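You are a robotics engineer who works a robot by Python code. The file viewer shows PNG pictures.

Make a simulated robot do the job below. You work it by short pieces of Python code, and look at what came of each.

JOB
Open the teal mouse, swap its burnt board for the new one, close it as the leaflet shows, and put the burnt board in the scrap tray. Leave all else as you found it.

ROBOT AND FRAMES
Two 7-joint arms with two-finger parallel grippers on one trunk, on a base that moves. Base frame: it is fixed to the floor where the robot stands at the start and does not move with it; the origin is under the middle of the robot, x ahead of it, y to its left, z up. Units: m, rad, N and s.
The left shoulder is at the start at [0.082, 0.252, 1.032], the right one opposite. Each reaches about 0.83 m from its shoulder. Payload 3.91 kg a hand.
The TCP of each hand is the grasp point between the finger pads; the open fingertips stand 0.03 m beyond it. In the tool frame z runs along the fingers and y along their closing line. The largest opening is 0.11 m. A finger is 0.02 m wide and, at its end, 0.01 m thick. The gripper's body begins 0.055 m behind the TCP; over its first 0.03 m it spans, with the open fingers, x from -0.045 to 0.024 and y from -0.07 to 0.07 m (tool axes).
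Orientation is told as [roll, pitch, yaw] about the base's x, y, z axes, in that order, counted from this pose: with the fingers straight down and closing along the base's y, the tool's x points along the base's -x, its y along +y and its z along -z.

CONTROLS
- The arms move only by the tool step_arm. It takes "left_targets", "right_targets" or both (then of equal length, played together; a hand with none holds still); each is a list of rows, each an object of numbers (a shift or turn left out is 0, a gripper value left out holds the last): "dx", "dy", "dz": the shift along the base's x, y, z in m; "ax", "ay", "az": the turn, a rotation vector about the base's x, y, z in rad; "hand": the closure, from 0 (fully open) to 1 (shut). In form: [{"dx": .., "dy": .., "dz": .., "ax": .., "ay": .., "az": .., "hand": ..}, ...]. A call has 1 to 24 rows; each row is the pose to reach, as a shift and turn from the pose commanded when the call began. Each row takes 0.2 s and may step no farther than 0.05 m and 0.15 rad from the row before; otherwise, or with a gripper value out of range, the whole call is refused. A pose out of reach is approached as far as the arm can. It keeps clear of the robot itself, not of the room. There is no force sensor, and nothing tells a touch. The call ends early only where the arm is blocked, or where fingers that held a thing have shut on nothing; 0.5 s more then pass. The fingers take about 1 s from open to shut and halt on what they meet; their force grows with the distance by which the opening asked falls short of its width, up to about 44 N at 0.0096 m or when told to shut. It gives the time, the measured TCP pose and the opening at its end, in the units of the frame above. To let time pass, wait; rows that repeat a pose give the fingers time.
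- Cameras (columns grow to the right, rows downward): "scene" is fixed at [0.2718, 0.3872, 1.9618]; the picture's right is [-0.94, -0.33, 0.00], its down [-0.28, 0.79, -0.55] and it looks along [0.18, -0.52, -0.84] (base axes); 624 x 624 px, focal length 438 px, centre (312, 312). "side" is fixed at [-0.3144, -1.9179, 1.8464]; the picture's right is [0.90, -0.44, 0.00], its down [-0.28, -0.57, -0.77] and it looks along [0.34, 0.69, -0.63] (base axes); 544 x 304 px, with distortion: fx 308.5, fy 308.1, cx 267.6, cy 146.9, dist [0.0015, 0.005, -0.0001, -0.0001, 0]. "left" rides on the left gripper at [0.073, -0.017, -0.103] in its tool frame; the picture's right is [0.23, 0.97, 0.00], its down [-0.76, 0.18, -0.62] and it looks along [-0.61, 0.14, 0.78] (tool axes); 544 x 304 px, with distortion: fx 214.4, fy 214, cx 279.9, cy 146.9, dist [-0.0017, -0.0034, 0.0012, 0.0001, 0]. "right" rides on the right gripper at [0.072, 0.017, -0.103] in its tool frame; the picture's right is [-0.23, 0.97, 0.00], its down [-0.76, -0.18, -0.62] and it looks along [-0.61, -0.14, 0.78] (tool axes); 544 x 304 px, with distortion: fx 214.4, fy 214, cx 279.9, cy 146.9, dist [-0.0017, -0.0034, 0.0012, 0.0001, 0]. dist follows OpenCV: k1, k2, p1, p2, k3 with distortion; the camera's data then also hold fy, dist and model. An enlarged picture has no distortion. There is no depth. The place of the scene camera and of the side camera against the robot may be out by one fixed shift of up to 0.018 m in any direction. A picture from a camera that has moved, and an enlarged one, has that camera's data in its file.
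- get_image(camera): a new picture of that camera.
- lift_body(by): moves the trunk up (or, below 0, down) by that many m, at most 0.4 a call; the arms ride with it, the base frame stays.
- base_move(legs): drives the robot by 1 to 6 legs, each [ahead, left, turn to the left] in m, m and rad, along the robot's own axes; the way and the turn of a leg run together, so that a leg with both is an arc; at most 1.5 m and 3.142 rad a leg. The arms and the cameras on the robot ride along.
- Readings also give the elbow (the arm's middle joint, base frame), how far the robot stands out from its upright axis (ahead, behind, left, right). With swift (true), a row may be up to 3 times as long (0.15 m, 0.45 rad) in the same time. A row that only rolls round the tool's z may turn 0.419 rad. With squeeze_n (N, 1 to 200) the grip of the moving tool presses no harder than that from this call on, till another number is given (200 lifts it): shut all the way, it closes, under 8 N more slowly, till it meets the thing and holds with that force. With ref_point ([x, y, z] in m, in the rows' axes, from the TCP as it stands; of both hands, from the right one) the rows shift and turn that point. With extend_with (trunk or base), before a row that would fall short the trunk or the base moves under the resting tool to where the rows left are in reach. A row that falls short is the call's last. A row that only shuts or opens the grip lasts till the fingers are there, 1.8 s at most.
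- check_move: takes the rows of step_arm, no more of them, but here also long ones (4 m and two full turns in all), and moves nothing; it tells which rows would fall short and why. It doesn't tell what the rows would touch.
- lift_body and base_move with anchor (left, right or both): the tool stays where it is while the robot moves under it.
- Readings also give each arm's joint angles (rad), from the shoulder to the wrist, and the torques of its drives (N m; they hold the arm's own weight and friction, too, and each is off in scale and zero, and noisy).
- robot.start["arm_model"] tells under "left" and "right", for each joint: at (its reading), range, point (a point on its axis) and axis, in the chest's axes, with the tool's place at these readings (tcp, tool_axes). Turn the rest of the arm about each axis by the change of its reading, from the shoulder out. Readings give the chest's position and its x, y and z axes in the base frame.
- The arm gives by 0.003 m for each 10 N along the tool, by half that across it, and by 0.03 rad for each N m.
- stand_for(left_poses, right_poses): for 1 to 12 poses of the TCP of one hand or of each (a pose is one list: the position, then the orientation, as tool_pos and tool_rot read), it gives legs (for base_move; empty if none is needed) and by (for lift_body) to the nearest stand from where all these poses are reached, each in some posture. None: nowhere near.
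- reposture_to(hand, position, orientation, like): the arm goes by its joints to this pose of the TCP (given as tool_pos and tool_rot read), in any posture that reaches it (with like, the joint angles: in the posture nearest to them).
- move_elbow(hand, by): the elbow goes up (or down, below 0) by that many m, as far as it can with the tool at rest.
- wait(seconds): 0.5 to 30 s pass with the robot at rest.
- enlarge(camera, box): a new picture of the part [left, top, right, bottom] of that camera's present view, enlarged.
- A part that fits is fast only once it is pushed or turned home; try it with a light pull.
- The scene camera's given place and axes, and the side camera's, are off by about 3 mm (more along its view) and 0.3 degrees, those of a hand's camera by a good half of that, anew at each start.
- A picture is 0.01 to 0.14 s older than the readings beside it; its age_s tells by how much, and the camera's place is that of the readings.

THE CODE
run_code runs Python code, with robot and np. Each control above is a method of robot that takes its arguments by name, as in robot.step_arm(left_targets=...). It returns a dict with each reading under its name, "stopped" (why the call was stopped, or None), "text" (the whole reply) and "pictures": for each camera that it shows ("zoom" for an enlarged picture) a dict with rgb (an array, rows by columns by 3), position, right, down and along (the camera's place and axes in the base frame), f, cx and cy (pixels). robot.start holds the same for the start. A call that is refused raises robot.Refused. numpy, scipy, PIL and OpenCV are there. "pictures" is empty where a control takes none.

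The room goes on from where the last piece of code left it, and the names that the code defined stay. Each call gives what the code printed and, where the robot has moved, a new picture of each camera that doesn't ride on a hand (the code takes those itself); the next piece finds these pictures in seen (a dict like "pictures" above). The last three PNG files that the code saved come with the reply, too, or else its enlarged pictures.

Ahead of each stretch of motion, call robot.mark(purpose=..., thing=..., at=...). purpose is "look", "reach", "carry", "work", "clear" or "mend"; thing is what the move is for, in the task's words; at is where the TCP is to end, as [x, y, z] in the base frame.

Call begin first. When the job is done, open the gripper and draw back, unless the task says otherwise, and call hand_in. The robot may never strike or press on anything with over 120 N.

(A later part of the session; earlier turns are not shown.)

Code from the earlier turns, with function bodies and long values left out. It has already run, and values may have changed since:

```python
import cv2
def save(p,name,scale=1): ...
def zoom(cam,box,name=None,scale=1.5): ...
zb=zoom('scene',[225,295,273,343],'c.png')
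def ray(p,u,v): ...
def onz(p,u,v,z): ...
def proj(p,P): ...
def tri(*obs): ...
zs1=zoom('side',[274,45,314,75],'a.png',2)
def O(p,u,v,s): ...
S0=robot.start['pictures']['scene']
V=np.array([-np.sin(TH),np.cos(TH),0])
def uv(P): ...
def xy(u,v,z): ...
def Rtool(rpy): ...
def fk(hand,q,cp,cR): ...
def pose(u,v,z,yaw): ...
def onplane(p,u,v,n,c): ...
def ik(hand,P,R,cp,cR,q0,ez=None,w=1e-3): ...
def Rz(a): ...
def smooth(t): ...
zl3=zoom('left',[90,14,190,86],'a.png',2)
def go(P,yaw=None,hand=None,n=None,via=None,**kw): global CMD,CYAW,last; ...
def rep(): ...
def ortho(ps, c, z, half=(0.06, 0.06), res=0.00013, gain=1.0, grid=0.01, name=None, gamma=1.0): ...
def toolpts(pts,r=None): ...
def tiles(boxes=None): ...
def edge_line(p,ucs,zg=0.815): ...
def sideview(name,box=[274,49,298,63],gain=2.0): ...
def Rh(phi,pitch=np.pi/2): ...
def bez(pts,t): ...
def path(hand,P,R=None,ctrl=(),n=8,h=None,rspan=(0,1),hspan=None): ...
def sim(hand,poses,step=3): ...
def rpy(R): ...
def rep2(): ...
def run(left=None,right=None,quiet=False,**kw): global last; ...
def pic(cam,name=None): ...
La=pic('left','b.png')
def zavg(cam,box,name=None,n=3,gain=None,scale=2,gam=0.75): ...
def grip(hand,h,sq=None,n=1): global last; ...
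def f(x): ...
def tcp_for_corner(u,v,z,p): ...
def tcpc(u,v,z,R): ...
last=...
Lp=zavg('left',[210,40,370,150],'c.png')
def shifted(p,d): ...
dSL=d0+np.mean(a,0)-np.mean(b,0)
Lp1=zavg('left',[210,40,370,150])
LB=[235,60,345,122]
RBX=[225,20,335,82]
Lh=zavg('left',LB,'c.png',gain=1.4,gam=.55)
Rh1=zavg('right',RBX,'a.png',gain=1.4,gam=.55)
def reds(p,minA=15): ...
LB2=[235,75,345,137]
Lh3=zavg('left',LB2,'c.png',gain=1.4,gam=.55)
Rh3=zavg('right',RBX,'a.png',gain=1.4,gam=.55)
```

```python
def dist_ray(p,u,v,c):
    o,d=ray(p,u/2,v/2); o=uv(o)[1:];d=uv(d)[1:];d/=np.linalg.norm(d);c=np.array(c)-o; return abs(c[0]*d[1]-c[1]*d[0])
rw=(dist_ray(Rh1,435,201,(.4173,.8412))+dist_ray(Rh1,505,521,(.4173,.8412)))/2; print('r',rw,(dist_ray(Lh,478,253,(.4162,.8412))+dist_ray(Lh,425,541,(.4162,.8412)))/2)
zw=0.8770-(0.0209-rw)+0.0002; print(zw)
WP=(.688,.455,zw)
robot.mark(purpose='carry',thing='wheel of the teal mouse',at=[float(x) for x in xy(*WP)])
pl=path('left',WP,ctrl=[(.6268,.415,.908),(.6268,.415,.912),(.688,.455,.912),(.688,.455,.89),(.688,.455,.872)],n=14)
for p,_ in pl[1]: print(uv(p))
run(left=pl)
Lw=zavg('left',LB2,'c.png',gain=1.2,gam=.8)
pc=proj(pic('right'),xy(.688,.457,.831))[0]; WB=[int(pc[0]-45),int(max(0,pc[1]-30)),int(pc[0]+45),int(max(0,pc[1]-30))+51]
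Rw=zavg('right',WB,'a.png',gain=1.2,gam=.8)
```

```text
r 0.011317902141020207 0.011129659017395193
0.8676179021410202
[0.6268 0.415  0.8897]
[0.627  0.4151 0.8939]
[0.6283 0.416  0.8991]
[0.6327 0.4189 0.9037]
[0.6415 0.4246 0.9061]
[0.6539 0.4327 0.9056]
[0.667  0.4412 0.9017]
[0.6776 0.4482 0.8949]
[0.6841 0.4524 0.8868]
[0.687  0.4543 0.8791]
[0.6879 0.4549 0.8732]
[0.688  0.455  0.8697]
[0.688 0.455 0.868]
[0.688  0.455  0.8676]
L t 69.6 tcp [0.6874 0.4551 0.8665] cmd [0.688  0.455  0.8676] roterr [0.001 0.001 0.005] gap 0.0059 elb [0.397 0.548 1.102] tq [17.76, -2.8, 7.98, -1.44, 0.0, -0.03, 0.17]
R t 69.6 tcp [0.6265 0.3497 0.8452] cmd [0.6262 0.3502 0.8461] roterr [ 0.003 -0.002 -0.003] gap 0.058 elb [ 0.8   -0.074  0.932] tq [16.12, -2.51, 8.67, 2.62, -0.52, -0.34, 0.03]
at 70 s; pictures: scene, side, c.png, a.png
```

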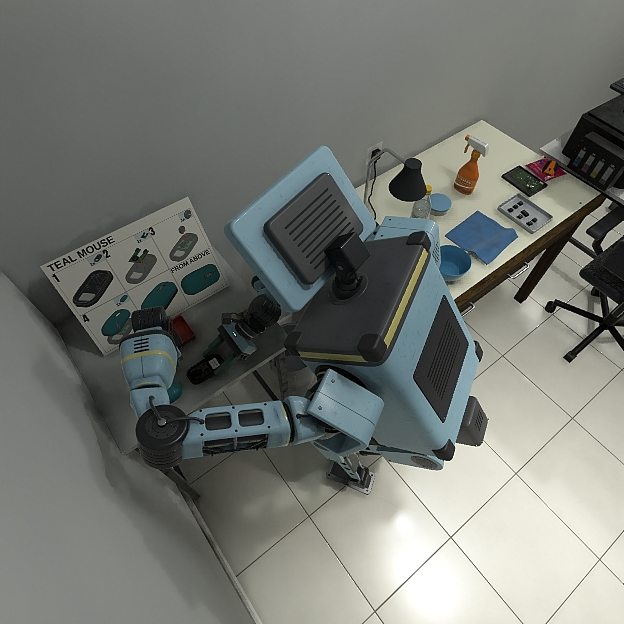

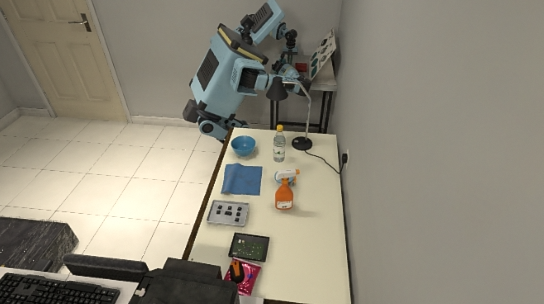

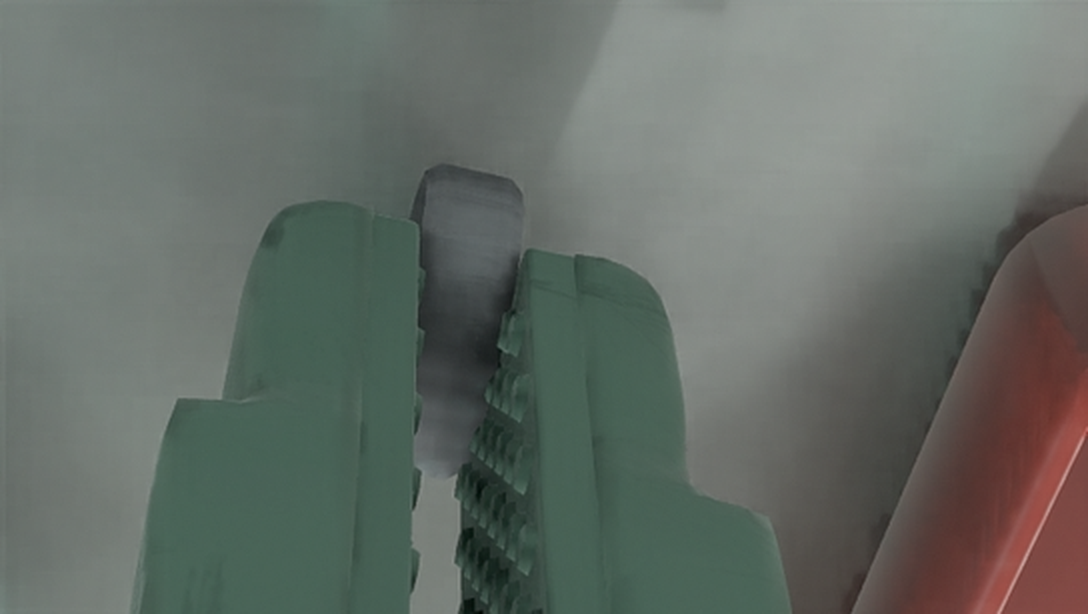

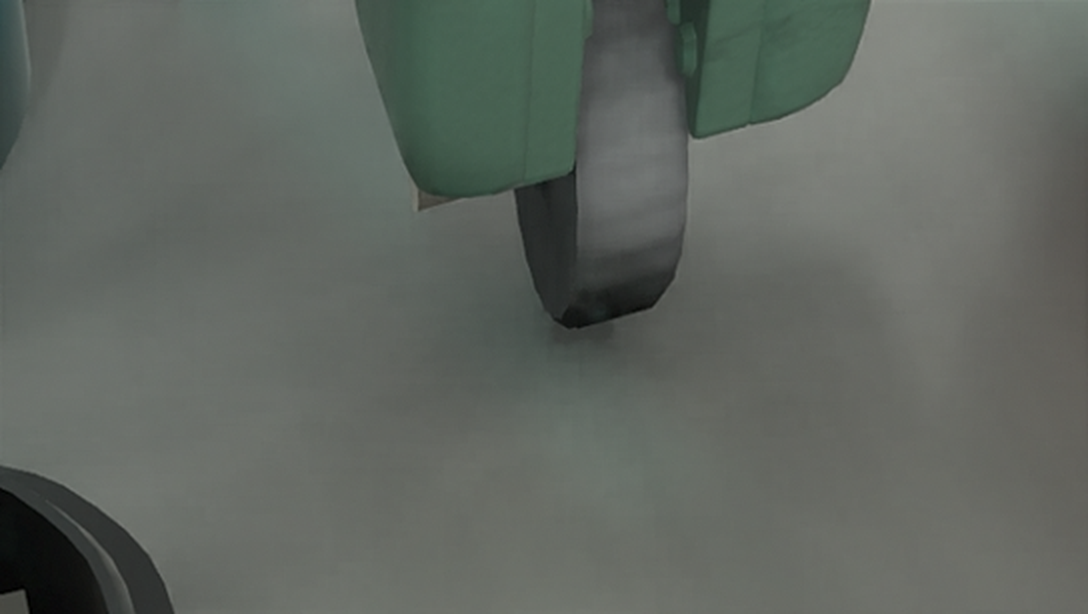

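```python
robot.mark(purpose='clear',thing='wheel of the teal mouse',at=[float(x) for x in xy(.688,.455,.895)])
grip('left',0.87)
import time
Lw1=zavg('left',LB2,'c.png',gain=1.2,gam=.8,n=1)
Rw1=zavg('right',WB,'a.png',gain=1.2,gam=.8)
time.sleep(1.5)
Lw2=zavg('left',LB2,'b.png',gain=1.2,gam=.8,n=1)
```

```text
L t 70.2 tcp [0.6875 0.4552 0.8665] cmd [0.688  0.455  0.8676] roterr [0.001 0.001 0.005] gap 0.0139 elb [0.397 0.548 1.102] tq [18.1, -2.49, 8.13, -1.78, 0.04, -0.06, 0.2]
R t 70.2 tcp [0.6265 0.3497 0.8452] cmd [0.6262 0.3502 0.8461] roterr [ 0.003 -0.002 -0.003] gap 0.058 elb [ 0.8   -0.074  0.932] tq [16.0, -2.34, 8.53, 2.09, -0.55, -0.47, 0.02]
at 70 s; pictures: scene, side, c.png, a.png, b.png
```

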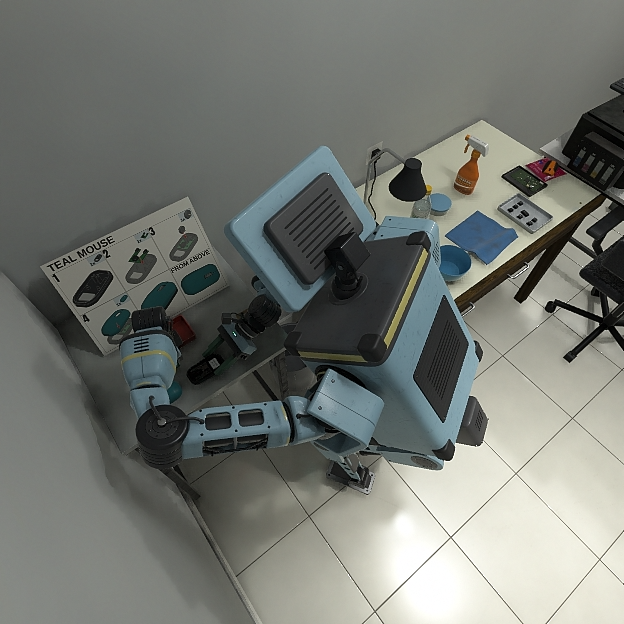

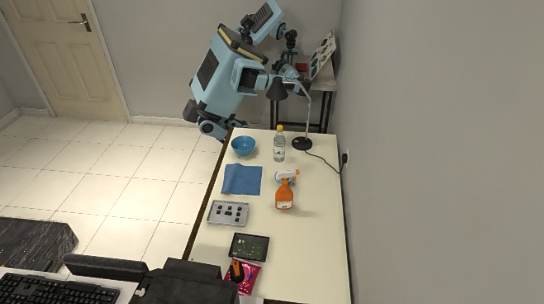

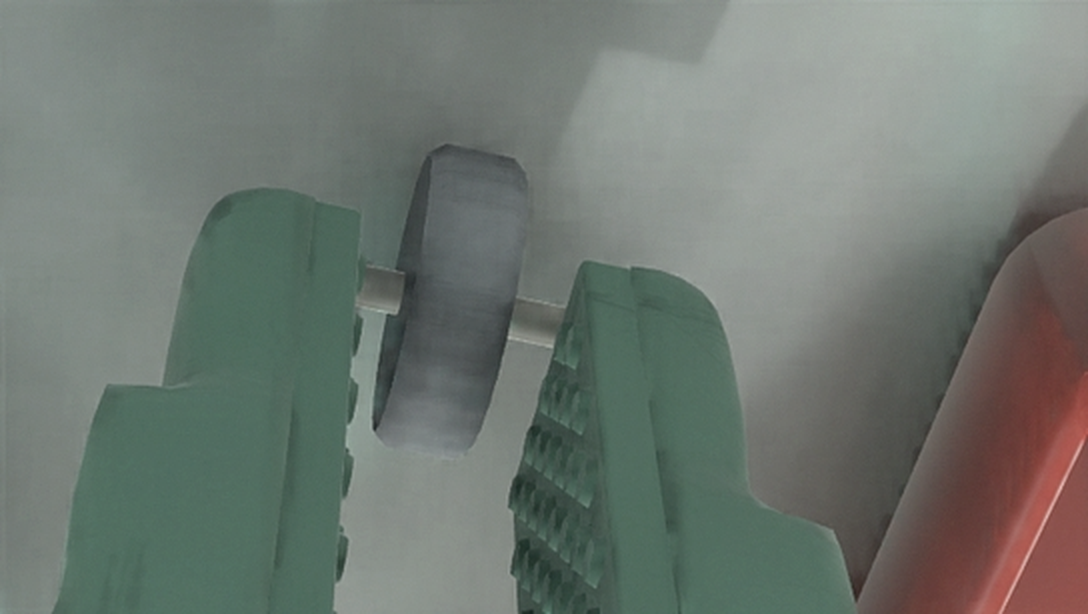

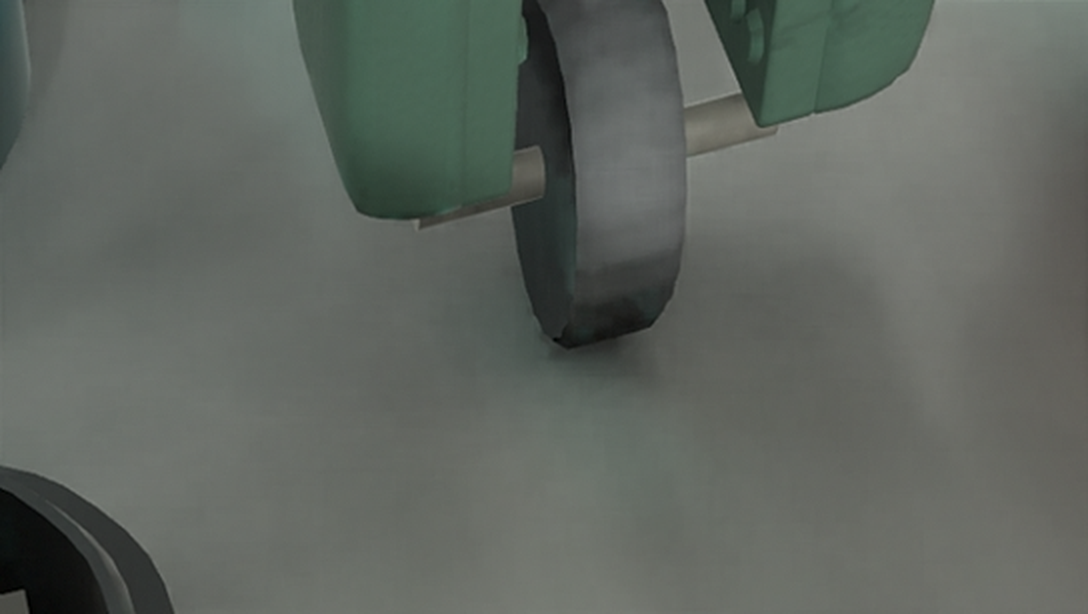

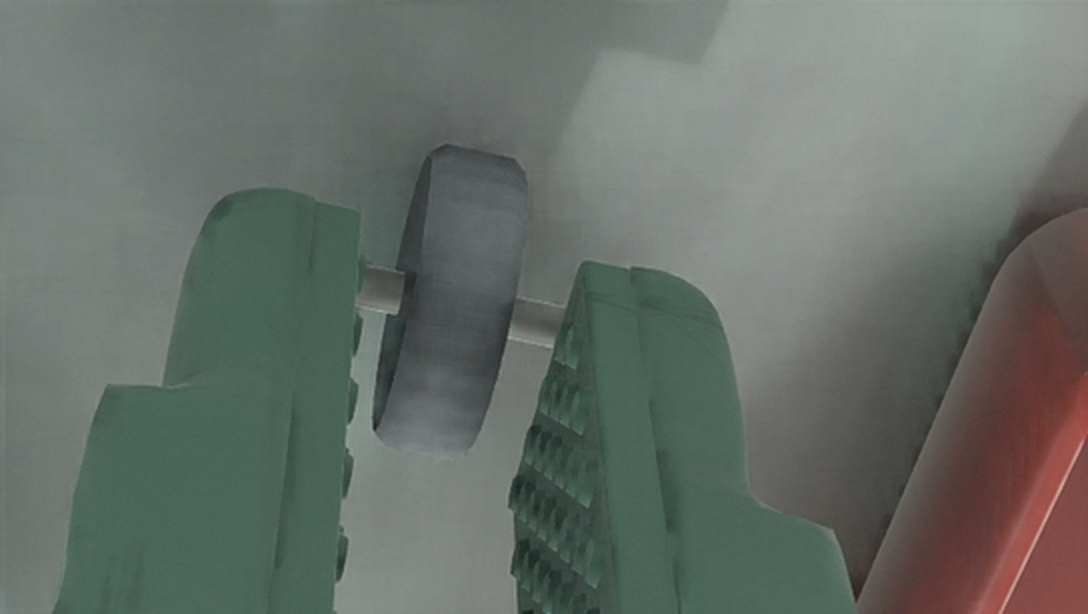

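```python
print(uv(tri(O(Lw2,405,292,2),O(Rw1,541,171,2))[0]),uv(tri(O(Lw2,510,319,2),O(Rw1,660,138,2))[0]))
a=cv2.cvtColor(Lp['rgb'],cv2.COLOR_RGB2GRAY).astype(np.float32)[140:290,190:310]; b=cv2.cvtColor(Lp1['rgb'],cv2.COLOR_RGB2GRAY).astype(np.float32)[140:290,190:310]
print(cv2.phaseCorrelate(a,b),Lp['f'])
BB=[225,20,335,82]; BB2=[230,60,340,122]
Rk1=zavg('right',BB,'a.png',gain=1.4,gam=.55); Rk2=zavg('right',BB2,'b.png',gain=1.4,gam=.55)
```

```text
[0.6862 0.4565 0.8312] [0.6942 0.4562 0.8315]
((0.07162777938030729, -1.2916558821369364), 0.6254364704555936) 595.7
at 70 s; pictures: a.png, b.png
```

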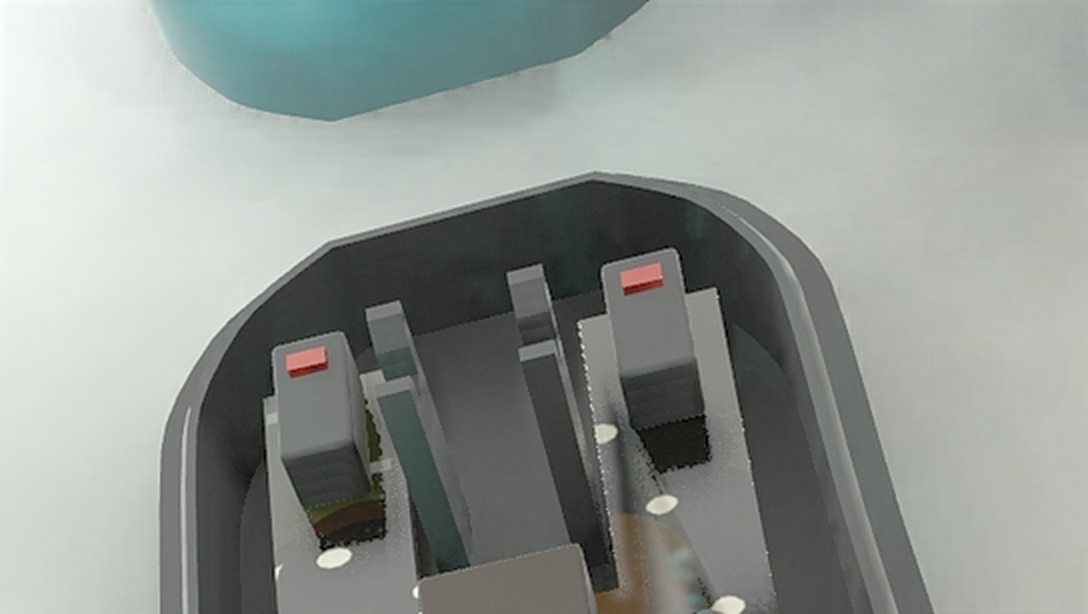

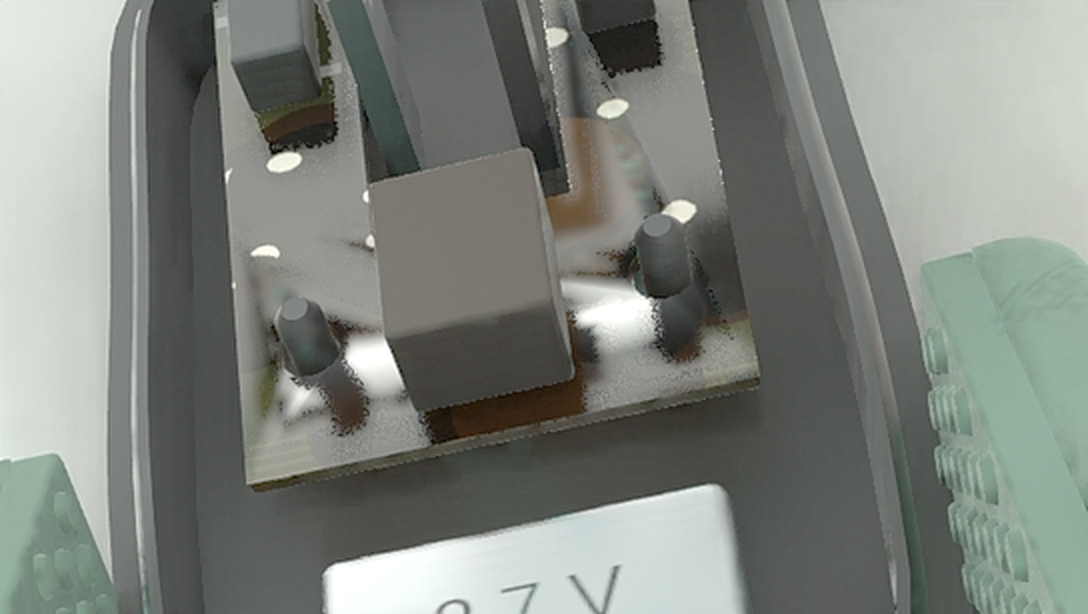

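```python
def vert(p,bot,top,zb):
    B=onz(p,bot[0]/2,bot[1]/2,zb); T=onplane(p,top[0]/2,top[1]/2,V,B@V); return uv(B),uv(T)
print(vert(Rk2,(416,411),(391,335),.829),vert(Rk2,(574,376),(560,298),.829))
print(vert(Rk2,(313,352),(295,308),.829),vert(Rk2,(665,271),(657,225),.829))
robot.mark(purpose='reach',thing='burnt board',at=[float(x) for x in xy(.6268,.3915,.866)])
pl=path('left',(.6268,.3915,.880),ctrl=[(.688,.455,.895),(.688,.455,.905),(.6268,.3915,.905),(.6268,.3915,.895)],n=12,h=0.81,hspan=0.3)
print(robot.check_move(left_targets=pl[0])['text'])
run(left=pl)
Lk=zavg('left',[225,20,355,125],'c.png',gain=1.4,gam=.55)
Rk3=zavg('right',[205,40,365,130],'a.png',gain=1.4,gam=.55)
```

```text
(array([0.6217, 0.387 , 0.829 ]), array([0.6221, 0.387 , 0.8382])) (array([0.6338, 0.387 , 0.829 ]), array([0.6343, 0.387 , 0.8381]))
(array([0.6143, 0.3944, 0.829 ]), array([0.6145, 0.3944, 0.8344])) (array([0.6417, 0.3946, 0.829 ]), array([0.6418, 0.3946, 0.8342]))
every row is in reach
L t 72.9 tcp [0.6276 0.3916 0.8793] cmd [0.6268 0.3915 0.88  ] roterr [0.001 0.003 0.005] gap 0.0212 elb [0.369 0.555 1.115] tq [15.56, -2.32, 7.62, -1.18, 0.04, 0.05, 0.16]
R t 72.9 tcp [0.6265 0.3497 0.8452] cmd [0.6262 0.3502 0.8461] roterr [ 0.003 -0.002 -0.003] gap 0.058 elb [ 0.8   -0.074  0.932] tq [16.44, -2.79, 8.86, 2.89, -0.59, -0.4, -0.02]
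at 73 s; pictures: scene, side, c.png, a.png
```

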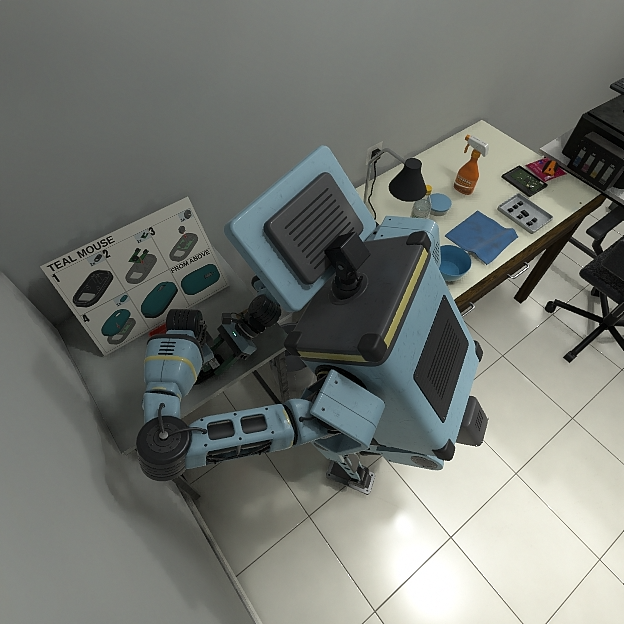

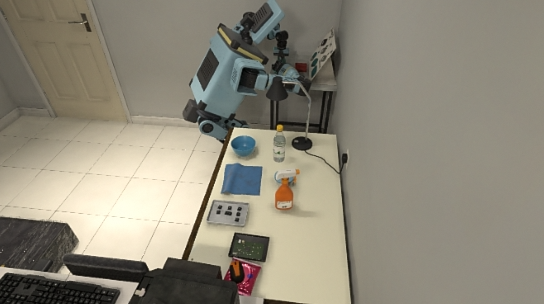

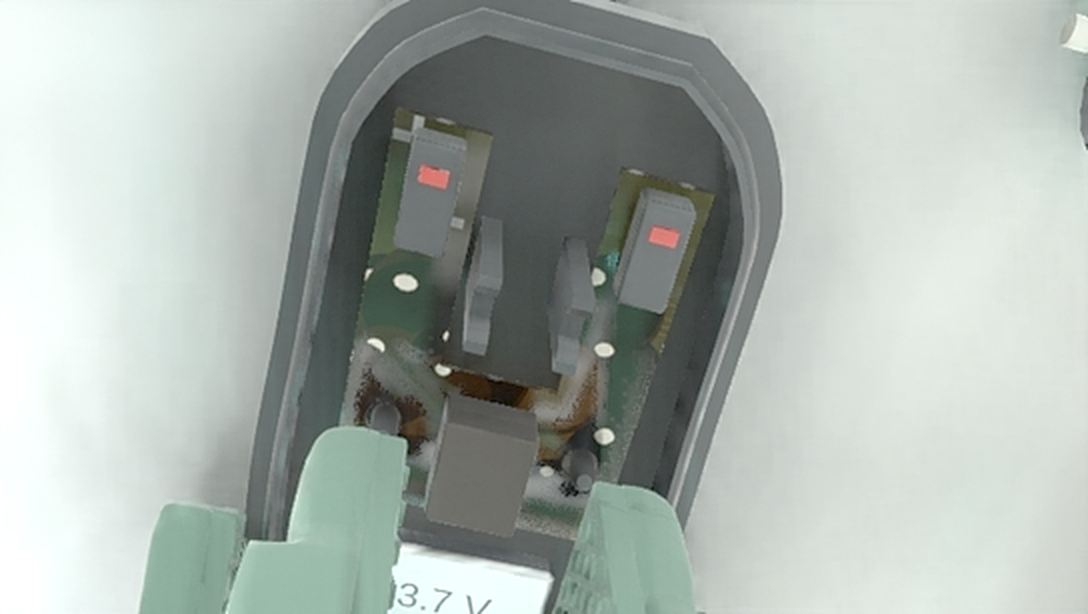

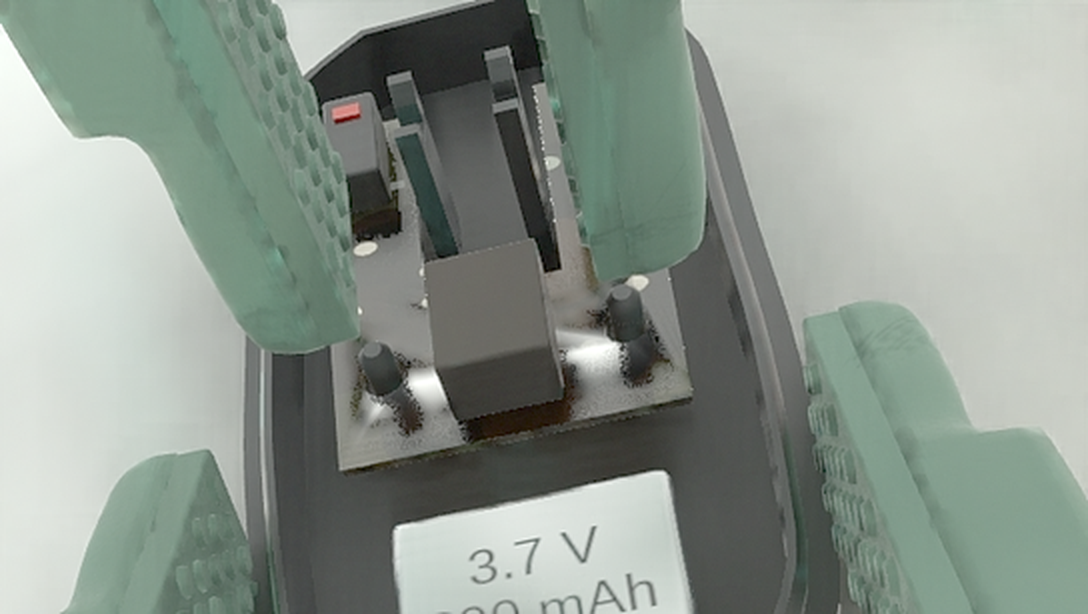

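```python
for nm,l,r_ in [('pegR',(585,483),(621,292)),('cube fl',(440,423),(425,262)),('cube fr',(537,444),(534,239)),('cube rl',(425,519),(439,367)),('cube rr',(514,535),(555,342)),('btnL',(433,177),(346,111)),('forkL rear top',(474,353),(407,136)),('forkR rear top',(564,373),(505,109)),('dot',(604,436),(637,283))]:
    X,e=tri(O(Lk,*l,2),O(Rk3,*r_,2)); print(nm,uv(X),round(e[0],4))
for tz in (.8483,.8493,.8503):
    print(tz,'L',uv(onz(Lk,406/2,439/2,tz)),uv(onz(Lk,594/2,481/2,tz)),'R',uv(onz(Rk3,360/2,337/2,tz)),uv(onz(Rk3,599/2,285/2,tz)))
print(uv(onz(Lk,481/2,482/2,.838)),uv(onz(Rk3,488/2,302/2,.838)))
Lk_a=zavg('left',[250,25,340,76],gain=1.4,gam=.55);Lk_b=zavg('left',[245,65,335,116],gain=1.4,gam=.55)
```

```text
pegR [0.6405 0.3942 0.8344] 0.0012
cube fl [0.6204 0.4001 0.8389] 0.0016
cube fr [0.6325 0.3999 0.8387] 0.0013
cube rl [0.621  0.3865 0.8385] 0.0012
cube rr [0.6329 0.3867 0.8381] 0.0014
btnL [0.6133 0.4268 0.8368] 0.001
forkL rear top [0.6216 0.4118 0.8451] 0.0011
forkR rear top [0.6321 0.4119 0.8452] 0.0012
dot [0.6421 0.3989 0.8295] 0.0014
0.8483 L [0.6149 0.4011 0.8483] [0.6374 0.4011 0.8483] R [0.6165 0.3844 0.8483] [0.6399 0.3842 0.8483]
0.8493 L [0.6149 0.4016 0.8493] [0.6372 0.4016 0.8493] R [0.6168 0.3836 0.8493] [0.64   0.3833 0.8493]
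0.8503 L [0.6148 0.4021 0.8503] [0.637  0.402  0.8503] R [0.617  0.3827 0.8503] [0.64   0.3825 0.8503]
[0.6257 0.3928 0.838 ] [0.628 0.394 0.838]
at 73 s; pictures: 336_zoom.png, 337_zoom.png, 338_zoom.png
```

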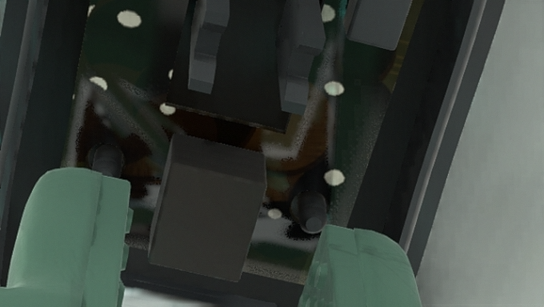

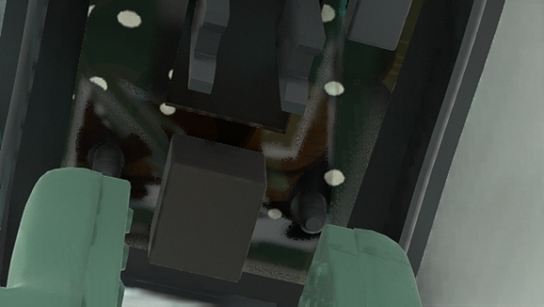

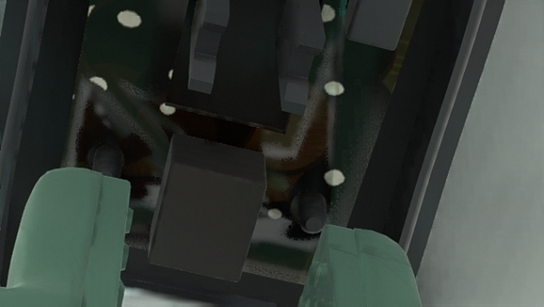

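```python
run(left=path('left',(.6266,.3915,.8658),n=4))
grip('left',1,20)
BD=[225,30,355,135]
Lm=zavg('left',BD,'c.png',gain=1.4,gam=.55); 
Rm=zavg('right',[205,40,365,130],'a.png',gain=1.4,gam=.55); BD_REF=dict(L=Lm,R=Rm,rd=last,La=zavg('left',[250,30,350,87],gain=1.4,gam=.55))
if 0.0095<last['left_finger_gap']<0.013:
    robot.mark(purpose='work',thing='burnt board',at=[float(x) for x in xy(.6266,.3915,.876)])
    run(left=path('left',(.6266,.3915,.876),n=6))
    Lm2=zavg('left',BD,'c.png',gain=1.4,gam=.55)
    Rm2=zavg('right',[205,40,365,130],'b.png',gain=1.4,gam=.55)
```

```text
L t 74.0 tcp [0.6264 0.3913 0.8641] cmd [0.6266 0.3915 0.8658] roterr [0.001 0.003 0.003] gap 0.0212 elb [0.373 0.556 1.113] tq [15.41, -2.39, 7.79, -0.92, -0.03, -0.05, 0.22]
R t 74.0 tcp [0.6265 0.3497 0.8452] cmd [0.6262 0.3502 0.8461] roterr [ 0.003 -0.002 -0.003] gap 0.058 elb [ 0.8   -0.074  0.932] tq [16.31, -2.82, 8.88, 2.42, -0.62, -0.32, 0.0]
L t 75.0 tcp [0.6263 0.3913 0.8641] cmd [0.6266 0.3915 0.8658] roterr [0.001 0.003 0.003] gap 0.0109 elb [0.372 0.557 1.111] tq [15.92, -2.55, 7.75, -1.24, 0.12, 0.0, 0.22]
R t 75.0 tcp [0.6265 0.3497 0.8452] cmd [0.6262 0.3502 0.8461] roterr [ 0.003 -0.002 -0.003] gap 0.058 elb [ 0.8   -0.074  0.932] tq [16.51, -2.86, 8.63, 2.06, -0.59, -0.4, -0.03]
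L t 76.4 tcp [0.6263 0.3916 0.8753] cmd [0.6266 0.3915 0.876 ] roterr [0.001 0.003 0.003] gap 0.0109 elb [0.369 0.559 1.118] tq [16.47, -1.86, 8.06, -1.01, 0.17, 0.06, 0.16]
R t 76.4 tcp [0.6265 0.3497 0.8452] cmd [0.6262 0.3502 0.8461] roterr [ 0.003 -0.002 -0.003] gap 0.058 elb [ 0.8   -0.074  0.932] tq [16.09, -3.04, 9.19, 2.31, -0.58, -0.34, 0.01]
at 76 s; pictures: scene, side, a.png, c.png, b.png
```

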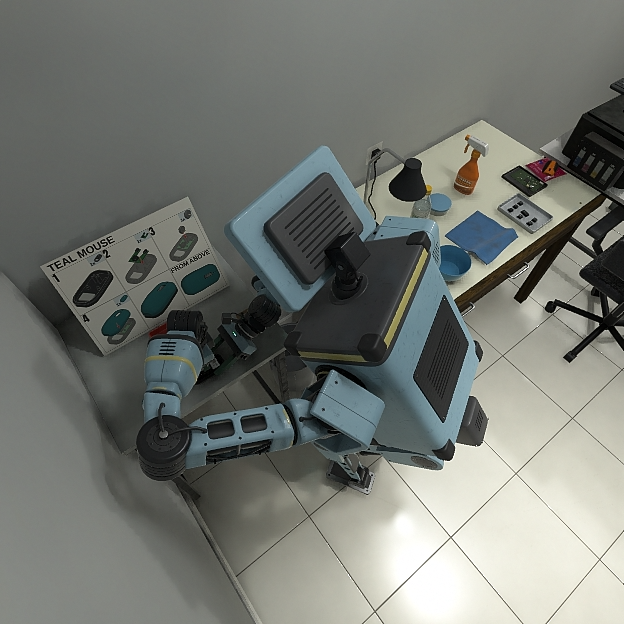

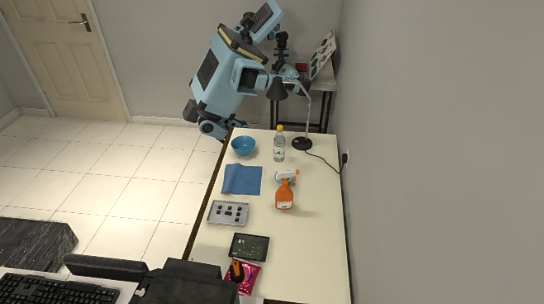

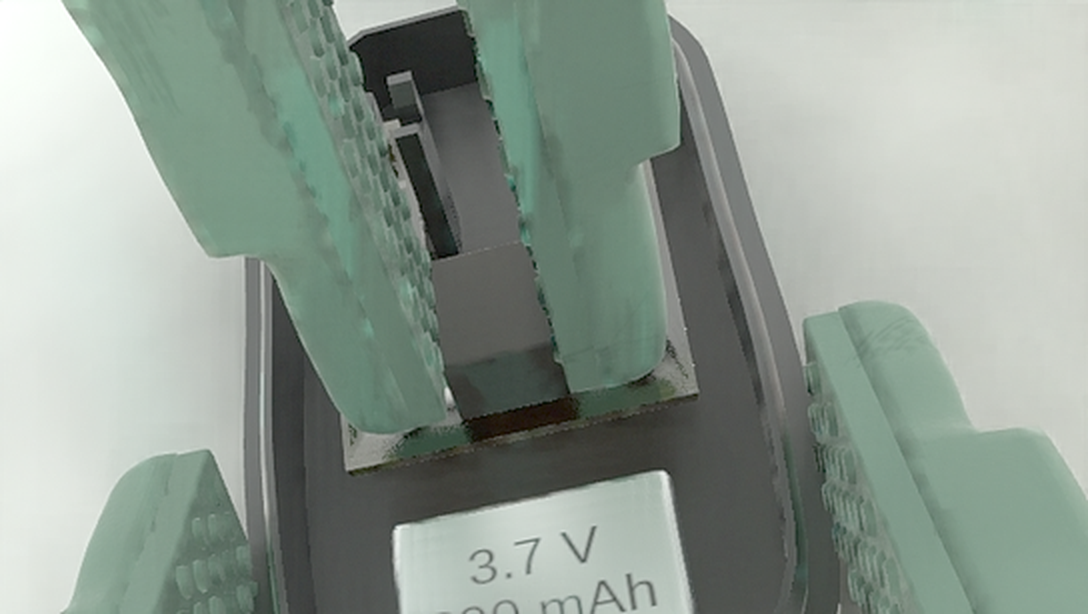

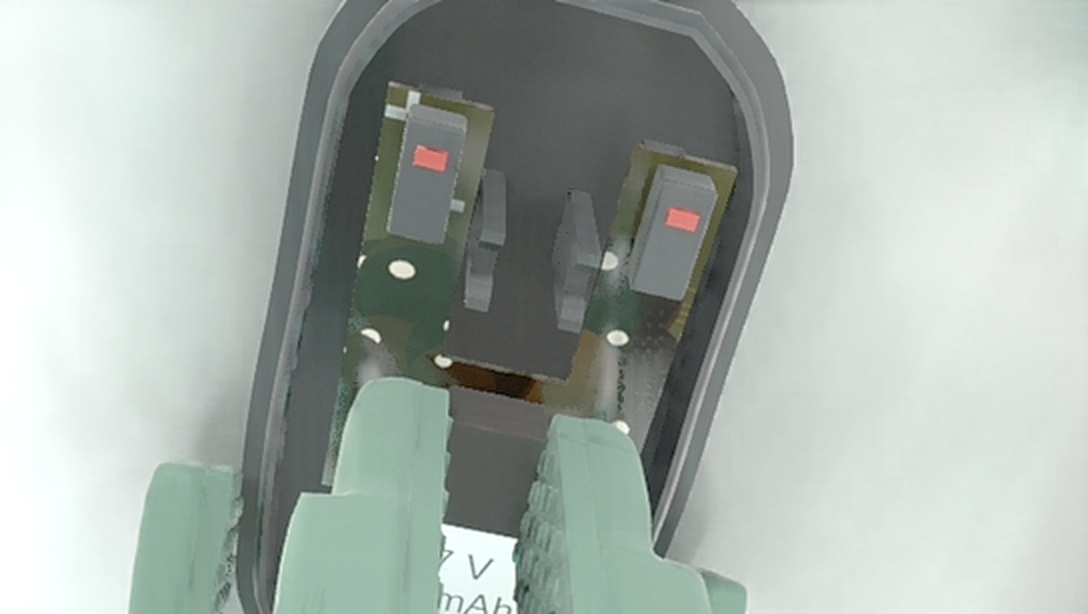

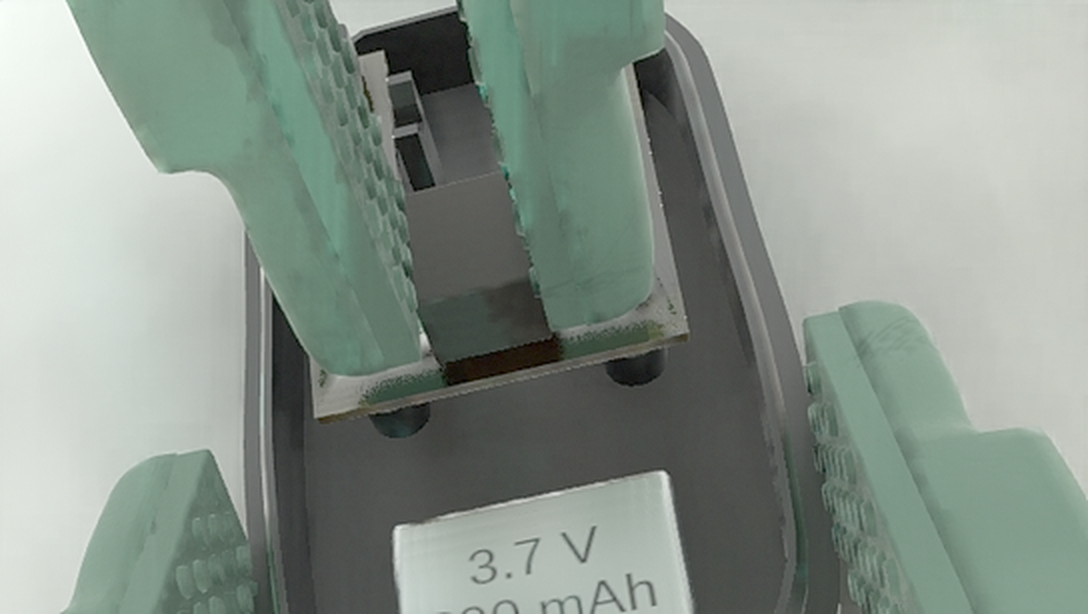

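```python
q=shifted(S0,dSL)
for px in [(275,293),(428,208),(497,300),(340,400)]: print(uv(onz(q,90+px[0]/4.68,290+px[1]/4.68,.852)))
print(uv(tri((q,90+488/4.68,290+305/4.68),O(shifted(zs1,dSL),566,486,2))[0]))
TR=(.768,.405,.8580)
robot.mark(purpose='carry',thing='burnt board',at=[float(x) for x in xy(*TR)])
pl=path('left',TR,ctrl=[(.6266,.3915,.905),(.6266,.3915,.925),(.6266,.3915,.935),(.72,.40,.945),(.768,.405,.94),(.768,.405,.925),(.768,.405,.90),(.768,.405,.875)],n=20)
for p,_ in pl[1]: a=uv(p); print('u %.3f..%.3f bottom %.3f'%(a[0]-.02,a[0]+.02,a[2]-.0366))
print(robot.check_move(left_targets=pl[0])['text'])
```

```text
[0.7559 0.4983 0.852 ]
[0.7535 0.3963 0.852 ]
[0.6708 0.3934 0.852 ]
[0.6679 0.4989 0.852 ]
[0.7137 0.4006 0.815 ]
u 0.607..0.647 bottom 0.841
u 0.607..0.647 bottom 0.846
u 0.607..0.647 bottom 0.854
u 0.608..0.648 bottom 0.863
u 0.611..0.651 bottom 0.872
u 0.618..0.658 bottom 0.881
u 0.632..0.672 bottom 0.889
u 0.652..0.692 bottom 0.894
u 0.676..0.716 bottom 0.896
u 0.700..0.740 bottom 0.895
u 0.720..0.760 bottom 0.891
u 0.734..0.774 bottom 0.883
u 0.743..0.783 bottom 0.873
u 0.746..0.786 bottom 0.861
u 0.748..0.788 bottom 0.850
u 0.748..0.788 bottom 0.840
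u 0.748..0.788 bottom 0.832
u 0.748..0.788 bottom 0.826
u 0.748..0.788 bottom 0.823
u 0.748..0.788 bottom 0.821
every row is in reach
at 76 s; pictures: scene, side
```

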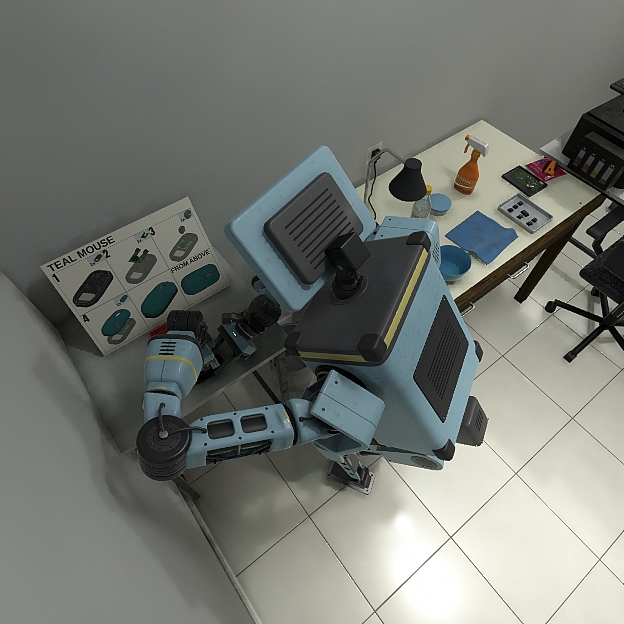

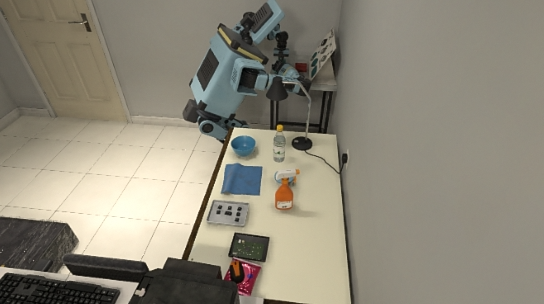

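```python
for px in [(275,293),(428,208),(497,300),(340,400)]: print(uv(onz(q,90+px[0]/4.68,270+px[1]/4.68,.852)))
print(uv(tri((q,90+492/4.68,270+303/4.68),O(shifted(zs1,dSL),560,486,2))[0]))
print([uv(onz(La,a/2,b/2,.852)) for a,b in [(812,335),(985,362),(1040,50)]])
```

```text
[0.8164 0.4695 0.852 ]
[0.8155 0.3637 0.852 ]
[0.7287 0.3616 0.852 ]
[0.7239 0.471  0.852 ]
[0.7303 0.3638 0.8447]
[array([0.7255, 0.3702, 0.852 ]), array([0.8011, 0.3728, 0.852 ]), array([0.7238, 0.4672, 0.852 ])]
at 76 s; pictures: none, as the robot has not moved
```

```python
TR=(.771,.402,.8578)
robot.mark(purpose='carry',thing='burnt board',at=[float(x) for x in xy(*TR)])
pl=path('left',TR,ctrl=[(.6266,.3915,.905),(.6266,.3915,.92),(.6266,.3915,.928),(.72,.40,.935),(.771,.402,.93),(.771,.402,.92),(.771,.402,.90),(.771,.402,.875)],n=19)
run(left=pl)
Lt=zavg('left',[170,0,430,150],'c.png',gain=1.2,gam=.75); Lt0=zavg('left',BD,gain=1.4,gam=.55)
Re1=zavg('right',[205,20,365,130],'a.png',gain=1.4,gam=.5,n=5)
Re2=zavg('right',BB2,'b.png',gain=1.4,gam=.5,n=5); Re3=zavg('right',[225,110,365,190],gain=1.4,gam=.5,n=5)
```

```text
L t 80.3 tcp [0.7702 0.4004 0.8601] cmd [0.771  0.402  0.8578] roterr [0.003 0.002 0.005] gap 0.0109 elb [0.48  0.498 1.093] tq [17.55, -1.46, 6.32, -1.19, 0.03, -0.29, 0.19]
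R t 80.3 tcp [0.6264 0.3495 0.8453] cmd [0.6262 0.3502 0.8461] roterr [ 0.003 -0.002 -0.003] gap 0.058 elb [ 0.799 -0.074  0.935] tq [16.73, -2.98, 8.63, 2.08, -0.48, -0.44, 0.05]
at 80 s; pictures: scene, side, c.png, a.png, b.png
```

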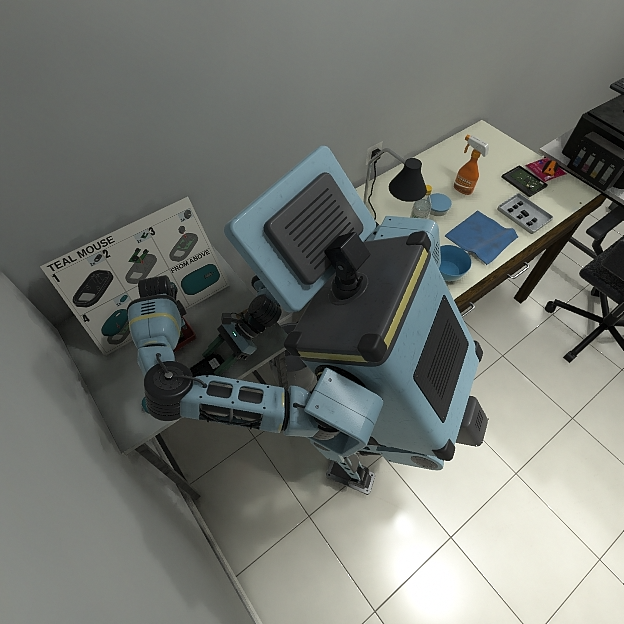

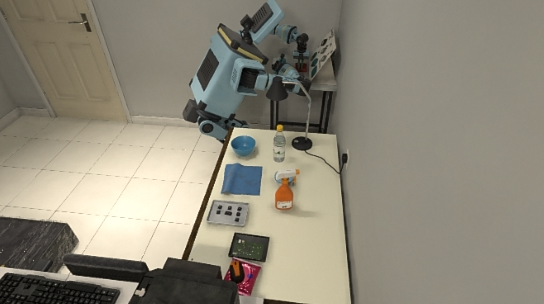

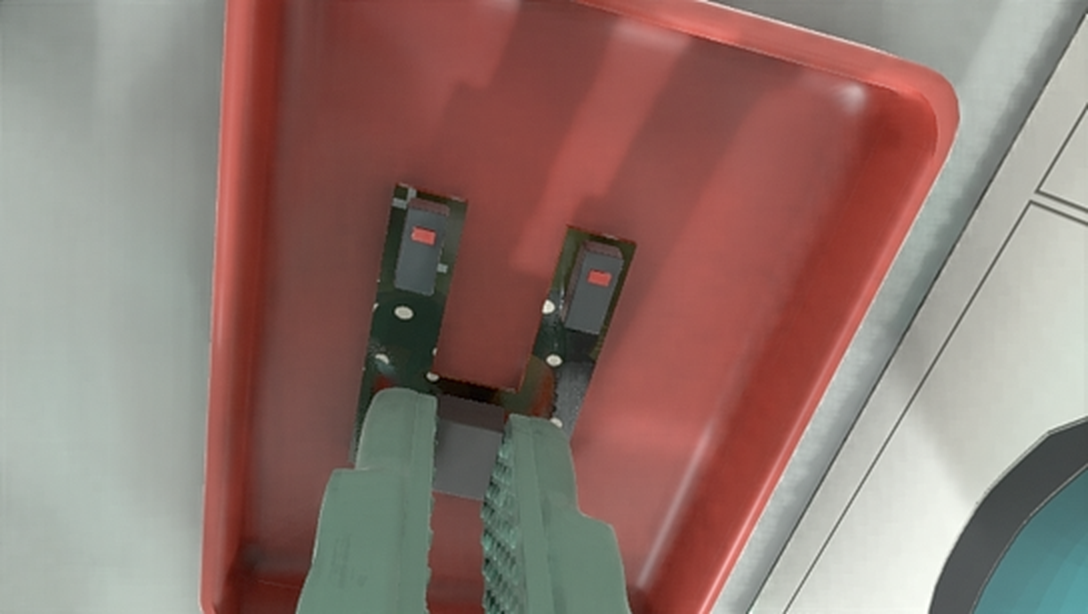

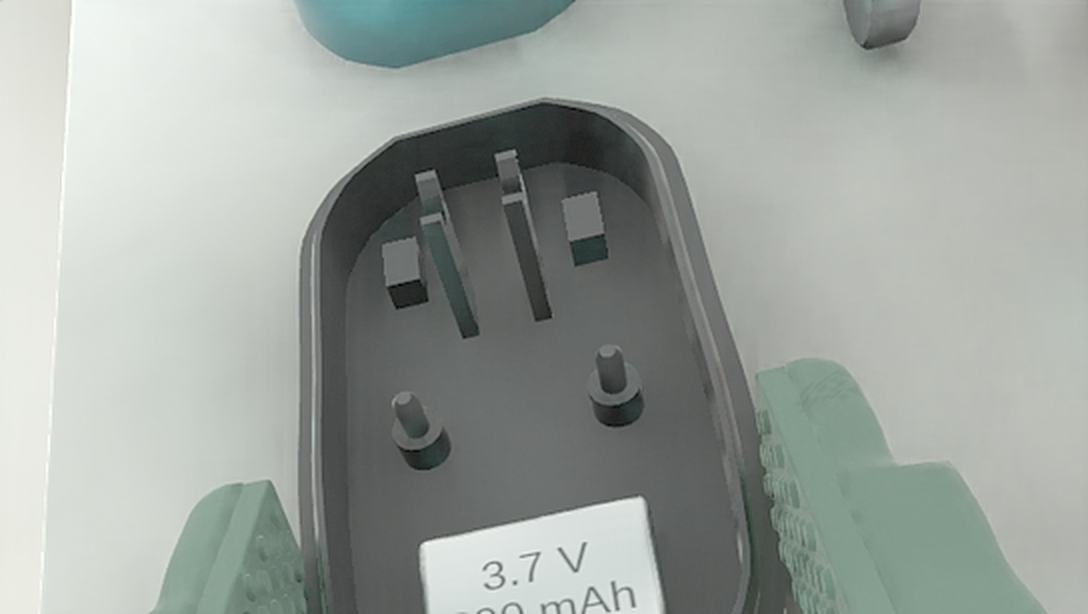

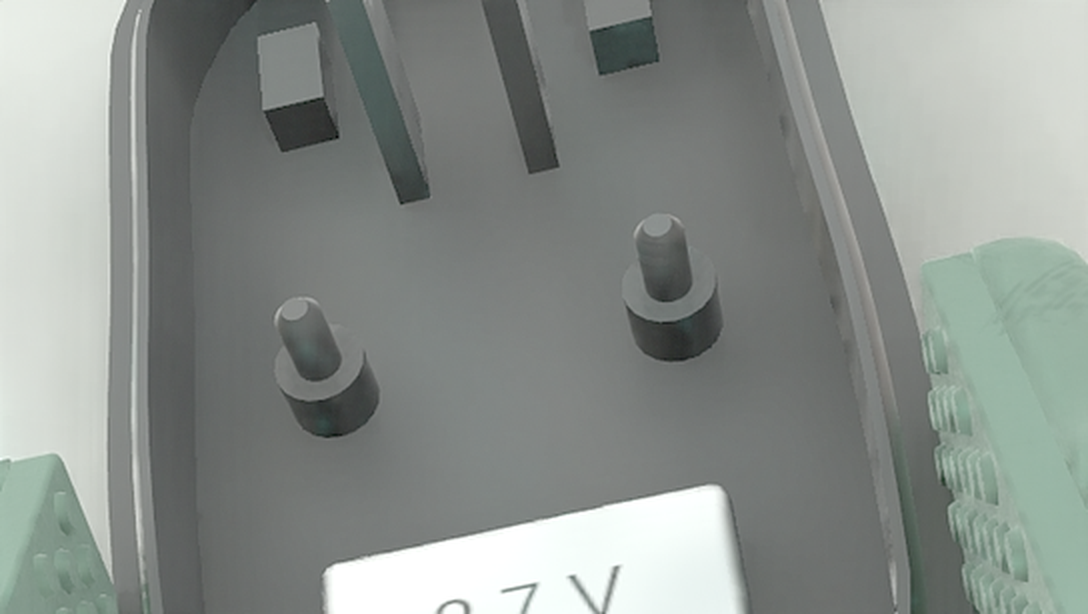

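```python
RH=Rh(np.radians(190))
pr=path('right',(.68,.012,1.035),RH,ctrl=[(.6262,.33,.88),(.626,.27,.91),(.66,.12,1.0)],n=24,rspan=(0.1,1))
sim('right',pr[1],2)
pl=path('left',(.76,.39,.925),Rh(np.radians(70)),ctrl=[(.771,.402,.92),(.771,.402,.93)],n=24,rspan=(0.5,1))
print(robot.check_move(left_targets=pl[0],right_targets=pr[0])['text'])
rv=np.array([[r['ax'],r['ay'],r['az']] for r in pr[0]]);print(np.linalg.norm(np.diff(rv,axis=0),axis=1).max())
q=shifted(zb,dSL)
for nm,a,b in [('btnR',(479,266),(314,405)),('btnL',(328,349),(481,517)),('holeR',(594,436),(407,235)),('holeL',(441,521),(579,357))]:
    print(nm,uv(tri(O(q,*a,1.5),O(zl3,*b,2))[0]),uv(onz(q,a[0]/1.5,a[1]/1.5,.8425 if 'btn' in nm else .8355)))
```

```text
right 1 [0.6262 0.3485 0.8488] 0.0 elb [ 0.799 -0.075  0.939] wr [0.626 0.181 0.938] low [0.566 0.37  0.826] [ 1.88  0.19 -1.61  1.96 -2.72  0.84  1.03]
right 3 [0.6262 0.3428 0.8561] 0.0 elb [ 0.804 -0.078  0.95 ] wr [0.629 0.176 0.947] low [0.566 0.363 0.832] [ 1.91  0.21 -1.61  1.98 -2.68  0.83  1.  ]
right 5 [0.6266 0.3311 0.8676] 0.0 elb [ 0.814 -0.084  0.983] wr [0.639 0.17  0.967] low [0.566 0.344 0.839] [ 2.02  0.24 -1.65  2.01 -2.53  0.78  0.9 ]
right 7 [0.6281 0.3105 0.8833] 0.0 elb [ 0.822 -0.096  1.036] wr [0.654 0.159 0.996] low [0.569 0.313 0.849] [ 2.18  0.28 -1.71  2.04 -2.29  0.68  0.7 ]
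right 9 [0.6317 0.279  0.9038] 0.0 elb [ 0.822 -0.117  1.093] wr [0.67  0.145 1.033] low [0.578 0.268 0.864] [ 2.36  0.34 -1.77  2.07 -1.91  0.62  0.32]
right 11 [0.6379 0.2364 0.9288] 0.0 elb [ 0.823 -0.147  1.115] wr [0.685 0.126 1.076] low [0.593 0.211 0.885] [ 2.44  0.42 -1.71  2.1  -1.52  0.75 -0.16]
right 13 [0.6466 0.1857 0.9565] 0.0 elb [ 0.822 -0.179  1.13 ] wr [0.694 0.102 1.12 ] low [0.615 0.147 0.911] [ 2.49  0.51 -1.63  2.13 -1.28  0.98 -0.52]
right 15 [0.6566 0.1326 0.9837] 0.0 elb [ 0.817 -0.208  1.146] wr [0.697 0.076 1.161] low [0.639 0.084 0.94 ] [ 2.55  0.59 -1.56  2.15 -1.12  1.21 -0.78]
right 17 [0.6661 0.0837 1.0067] 0.0 elb [ 0.81  -0.233  1.16 ] wr [0.695 0.051 1.192] low [0.664 0.029 0.967] [ 2.62  0.65 -1.52  2.18 -1.03  1.41 -0.98]
right 19 [0.6737 0.0452 1.023 ] 0.0 elb [ 0.803 -0.253  1.168] wr [0.689 0.031 1.212] low [ 0.683 -0.012  0.988] [ 2.66  0.7  -1.48  2.21 -0.98  1.56 -1.14]
right 21 [0.6784 0.0206 1.0321] 0.0 elb [ 0.799 -0.265  1.172] wr [0.683 0.017 1.222] low [ 0.696 -0.037  1.001] [ 2.69  0.73 -1.46  2.23 -0.96  1.65 -1.23]
right 23 [0.68  0.012 1.035] 0.0 elb [ 0.797 -0.269  1.174] wr [0.68  0.012 1.225] low [ 0.7   -0.045  1.005] [ 2.71  0.75 -1.46  2.24 -0.96  1.68 -1.27]
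every row is in reach
0.1369160080727571
btnR [0.7263 0.1833 0.8272] [0.7165 0.1872 0.8425]
btnL [0.7285 0.2106 0.8255] [0.7175 0.2142 0.8425]
holeR [0.6926 0.184  0.8196] [0.6834 0.1882 0.8355]
holeL [0.7089 0.2057 0.7942] [0.6846 0.2155 0.8355]
at 80 s; pictures: scene, side
```

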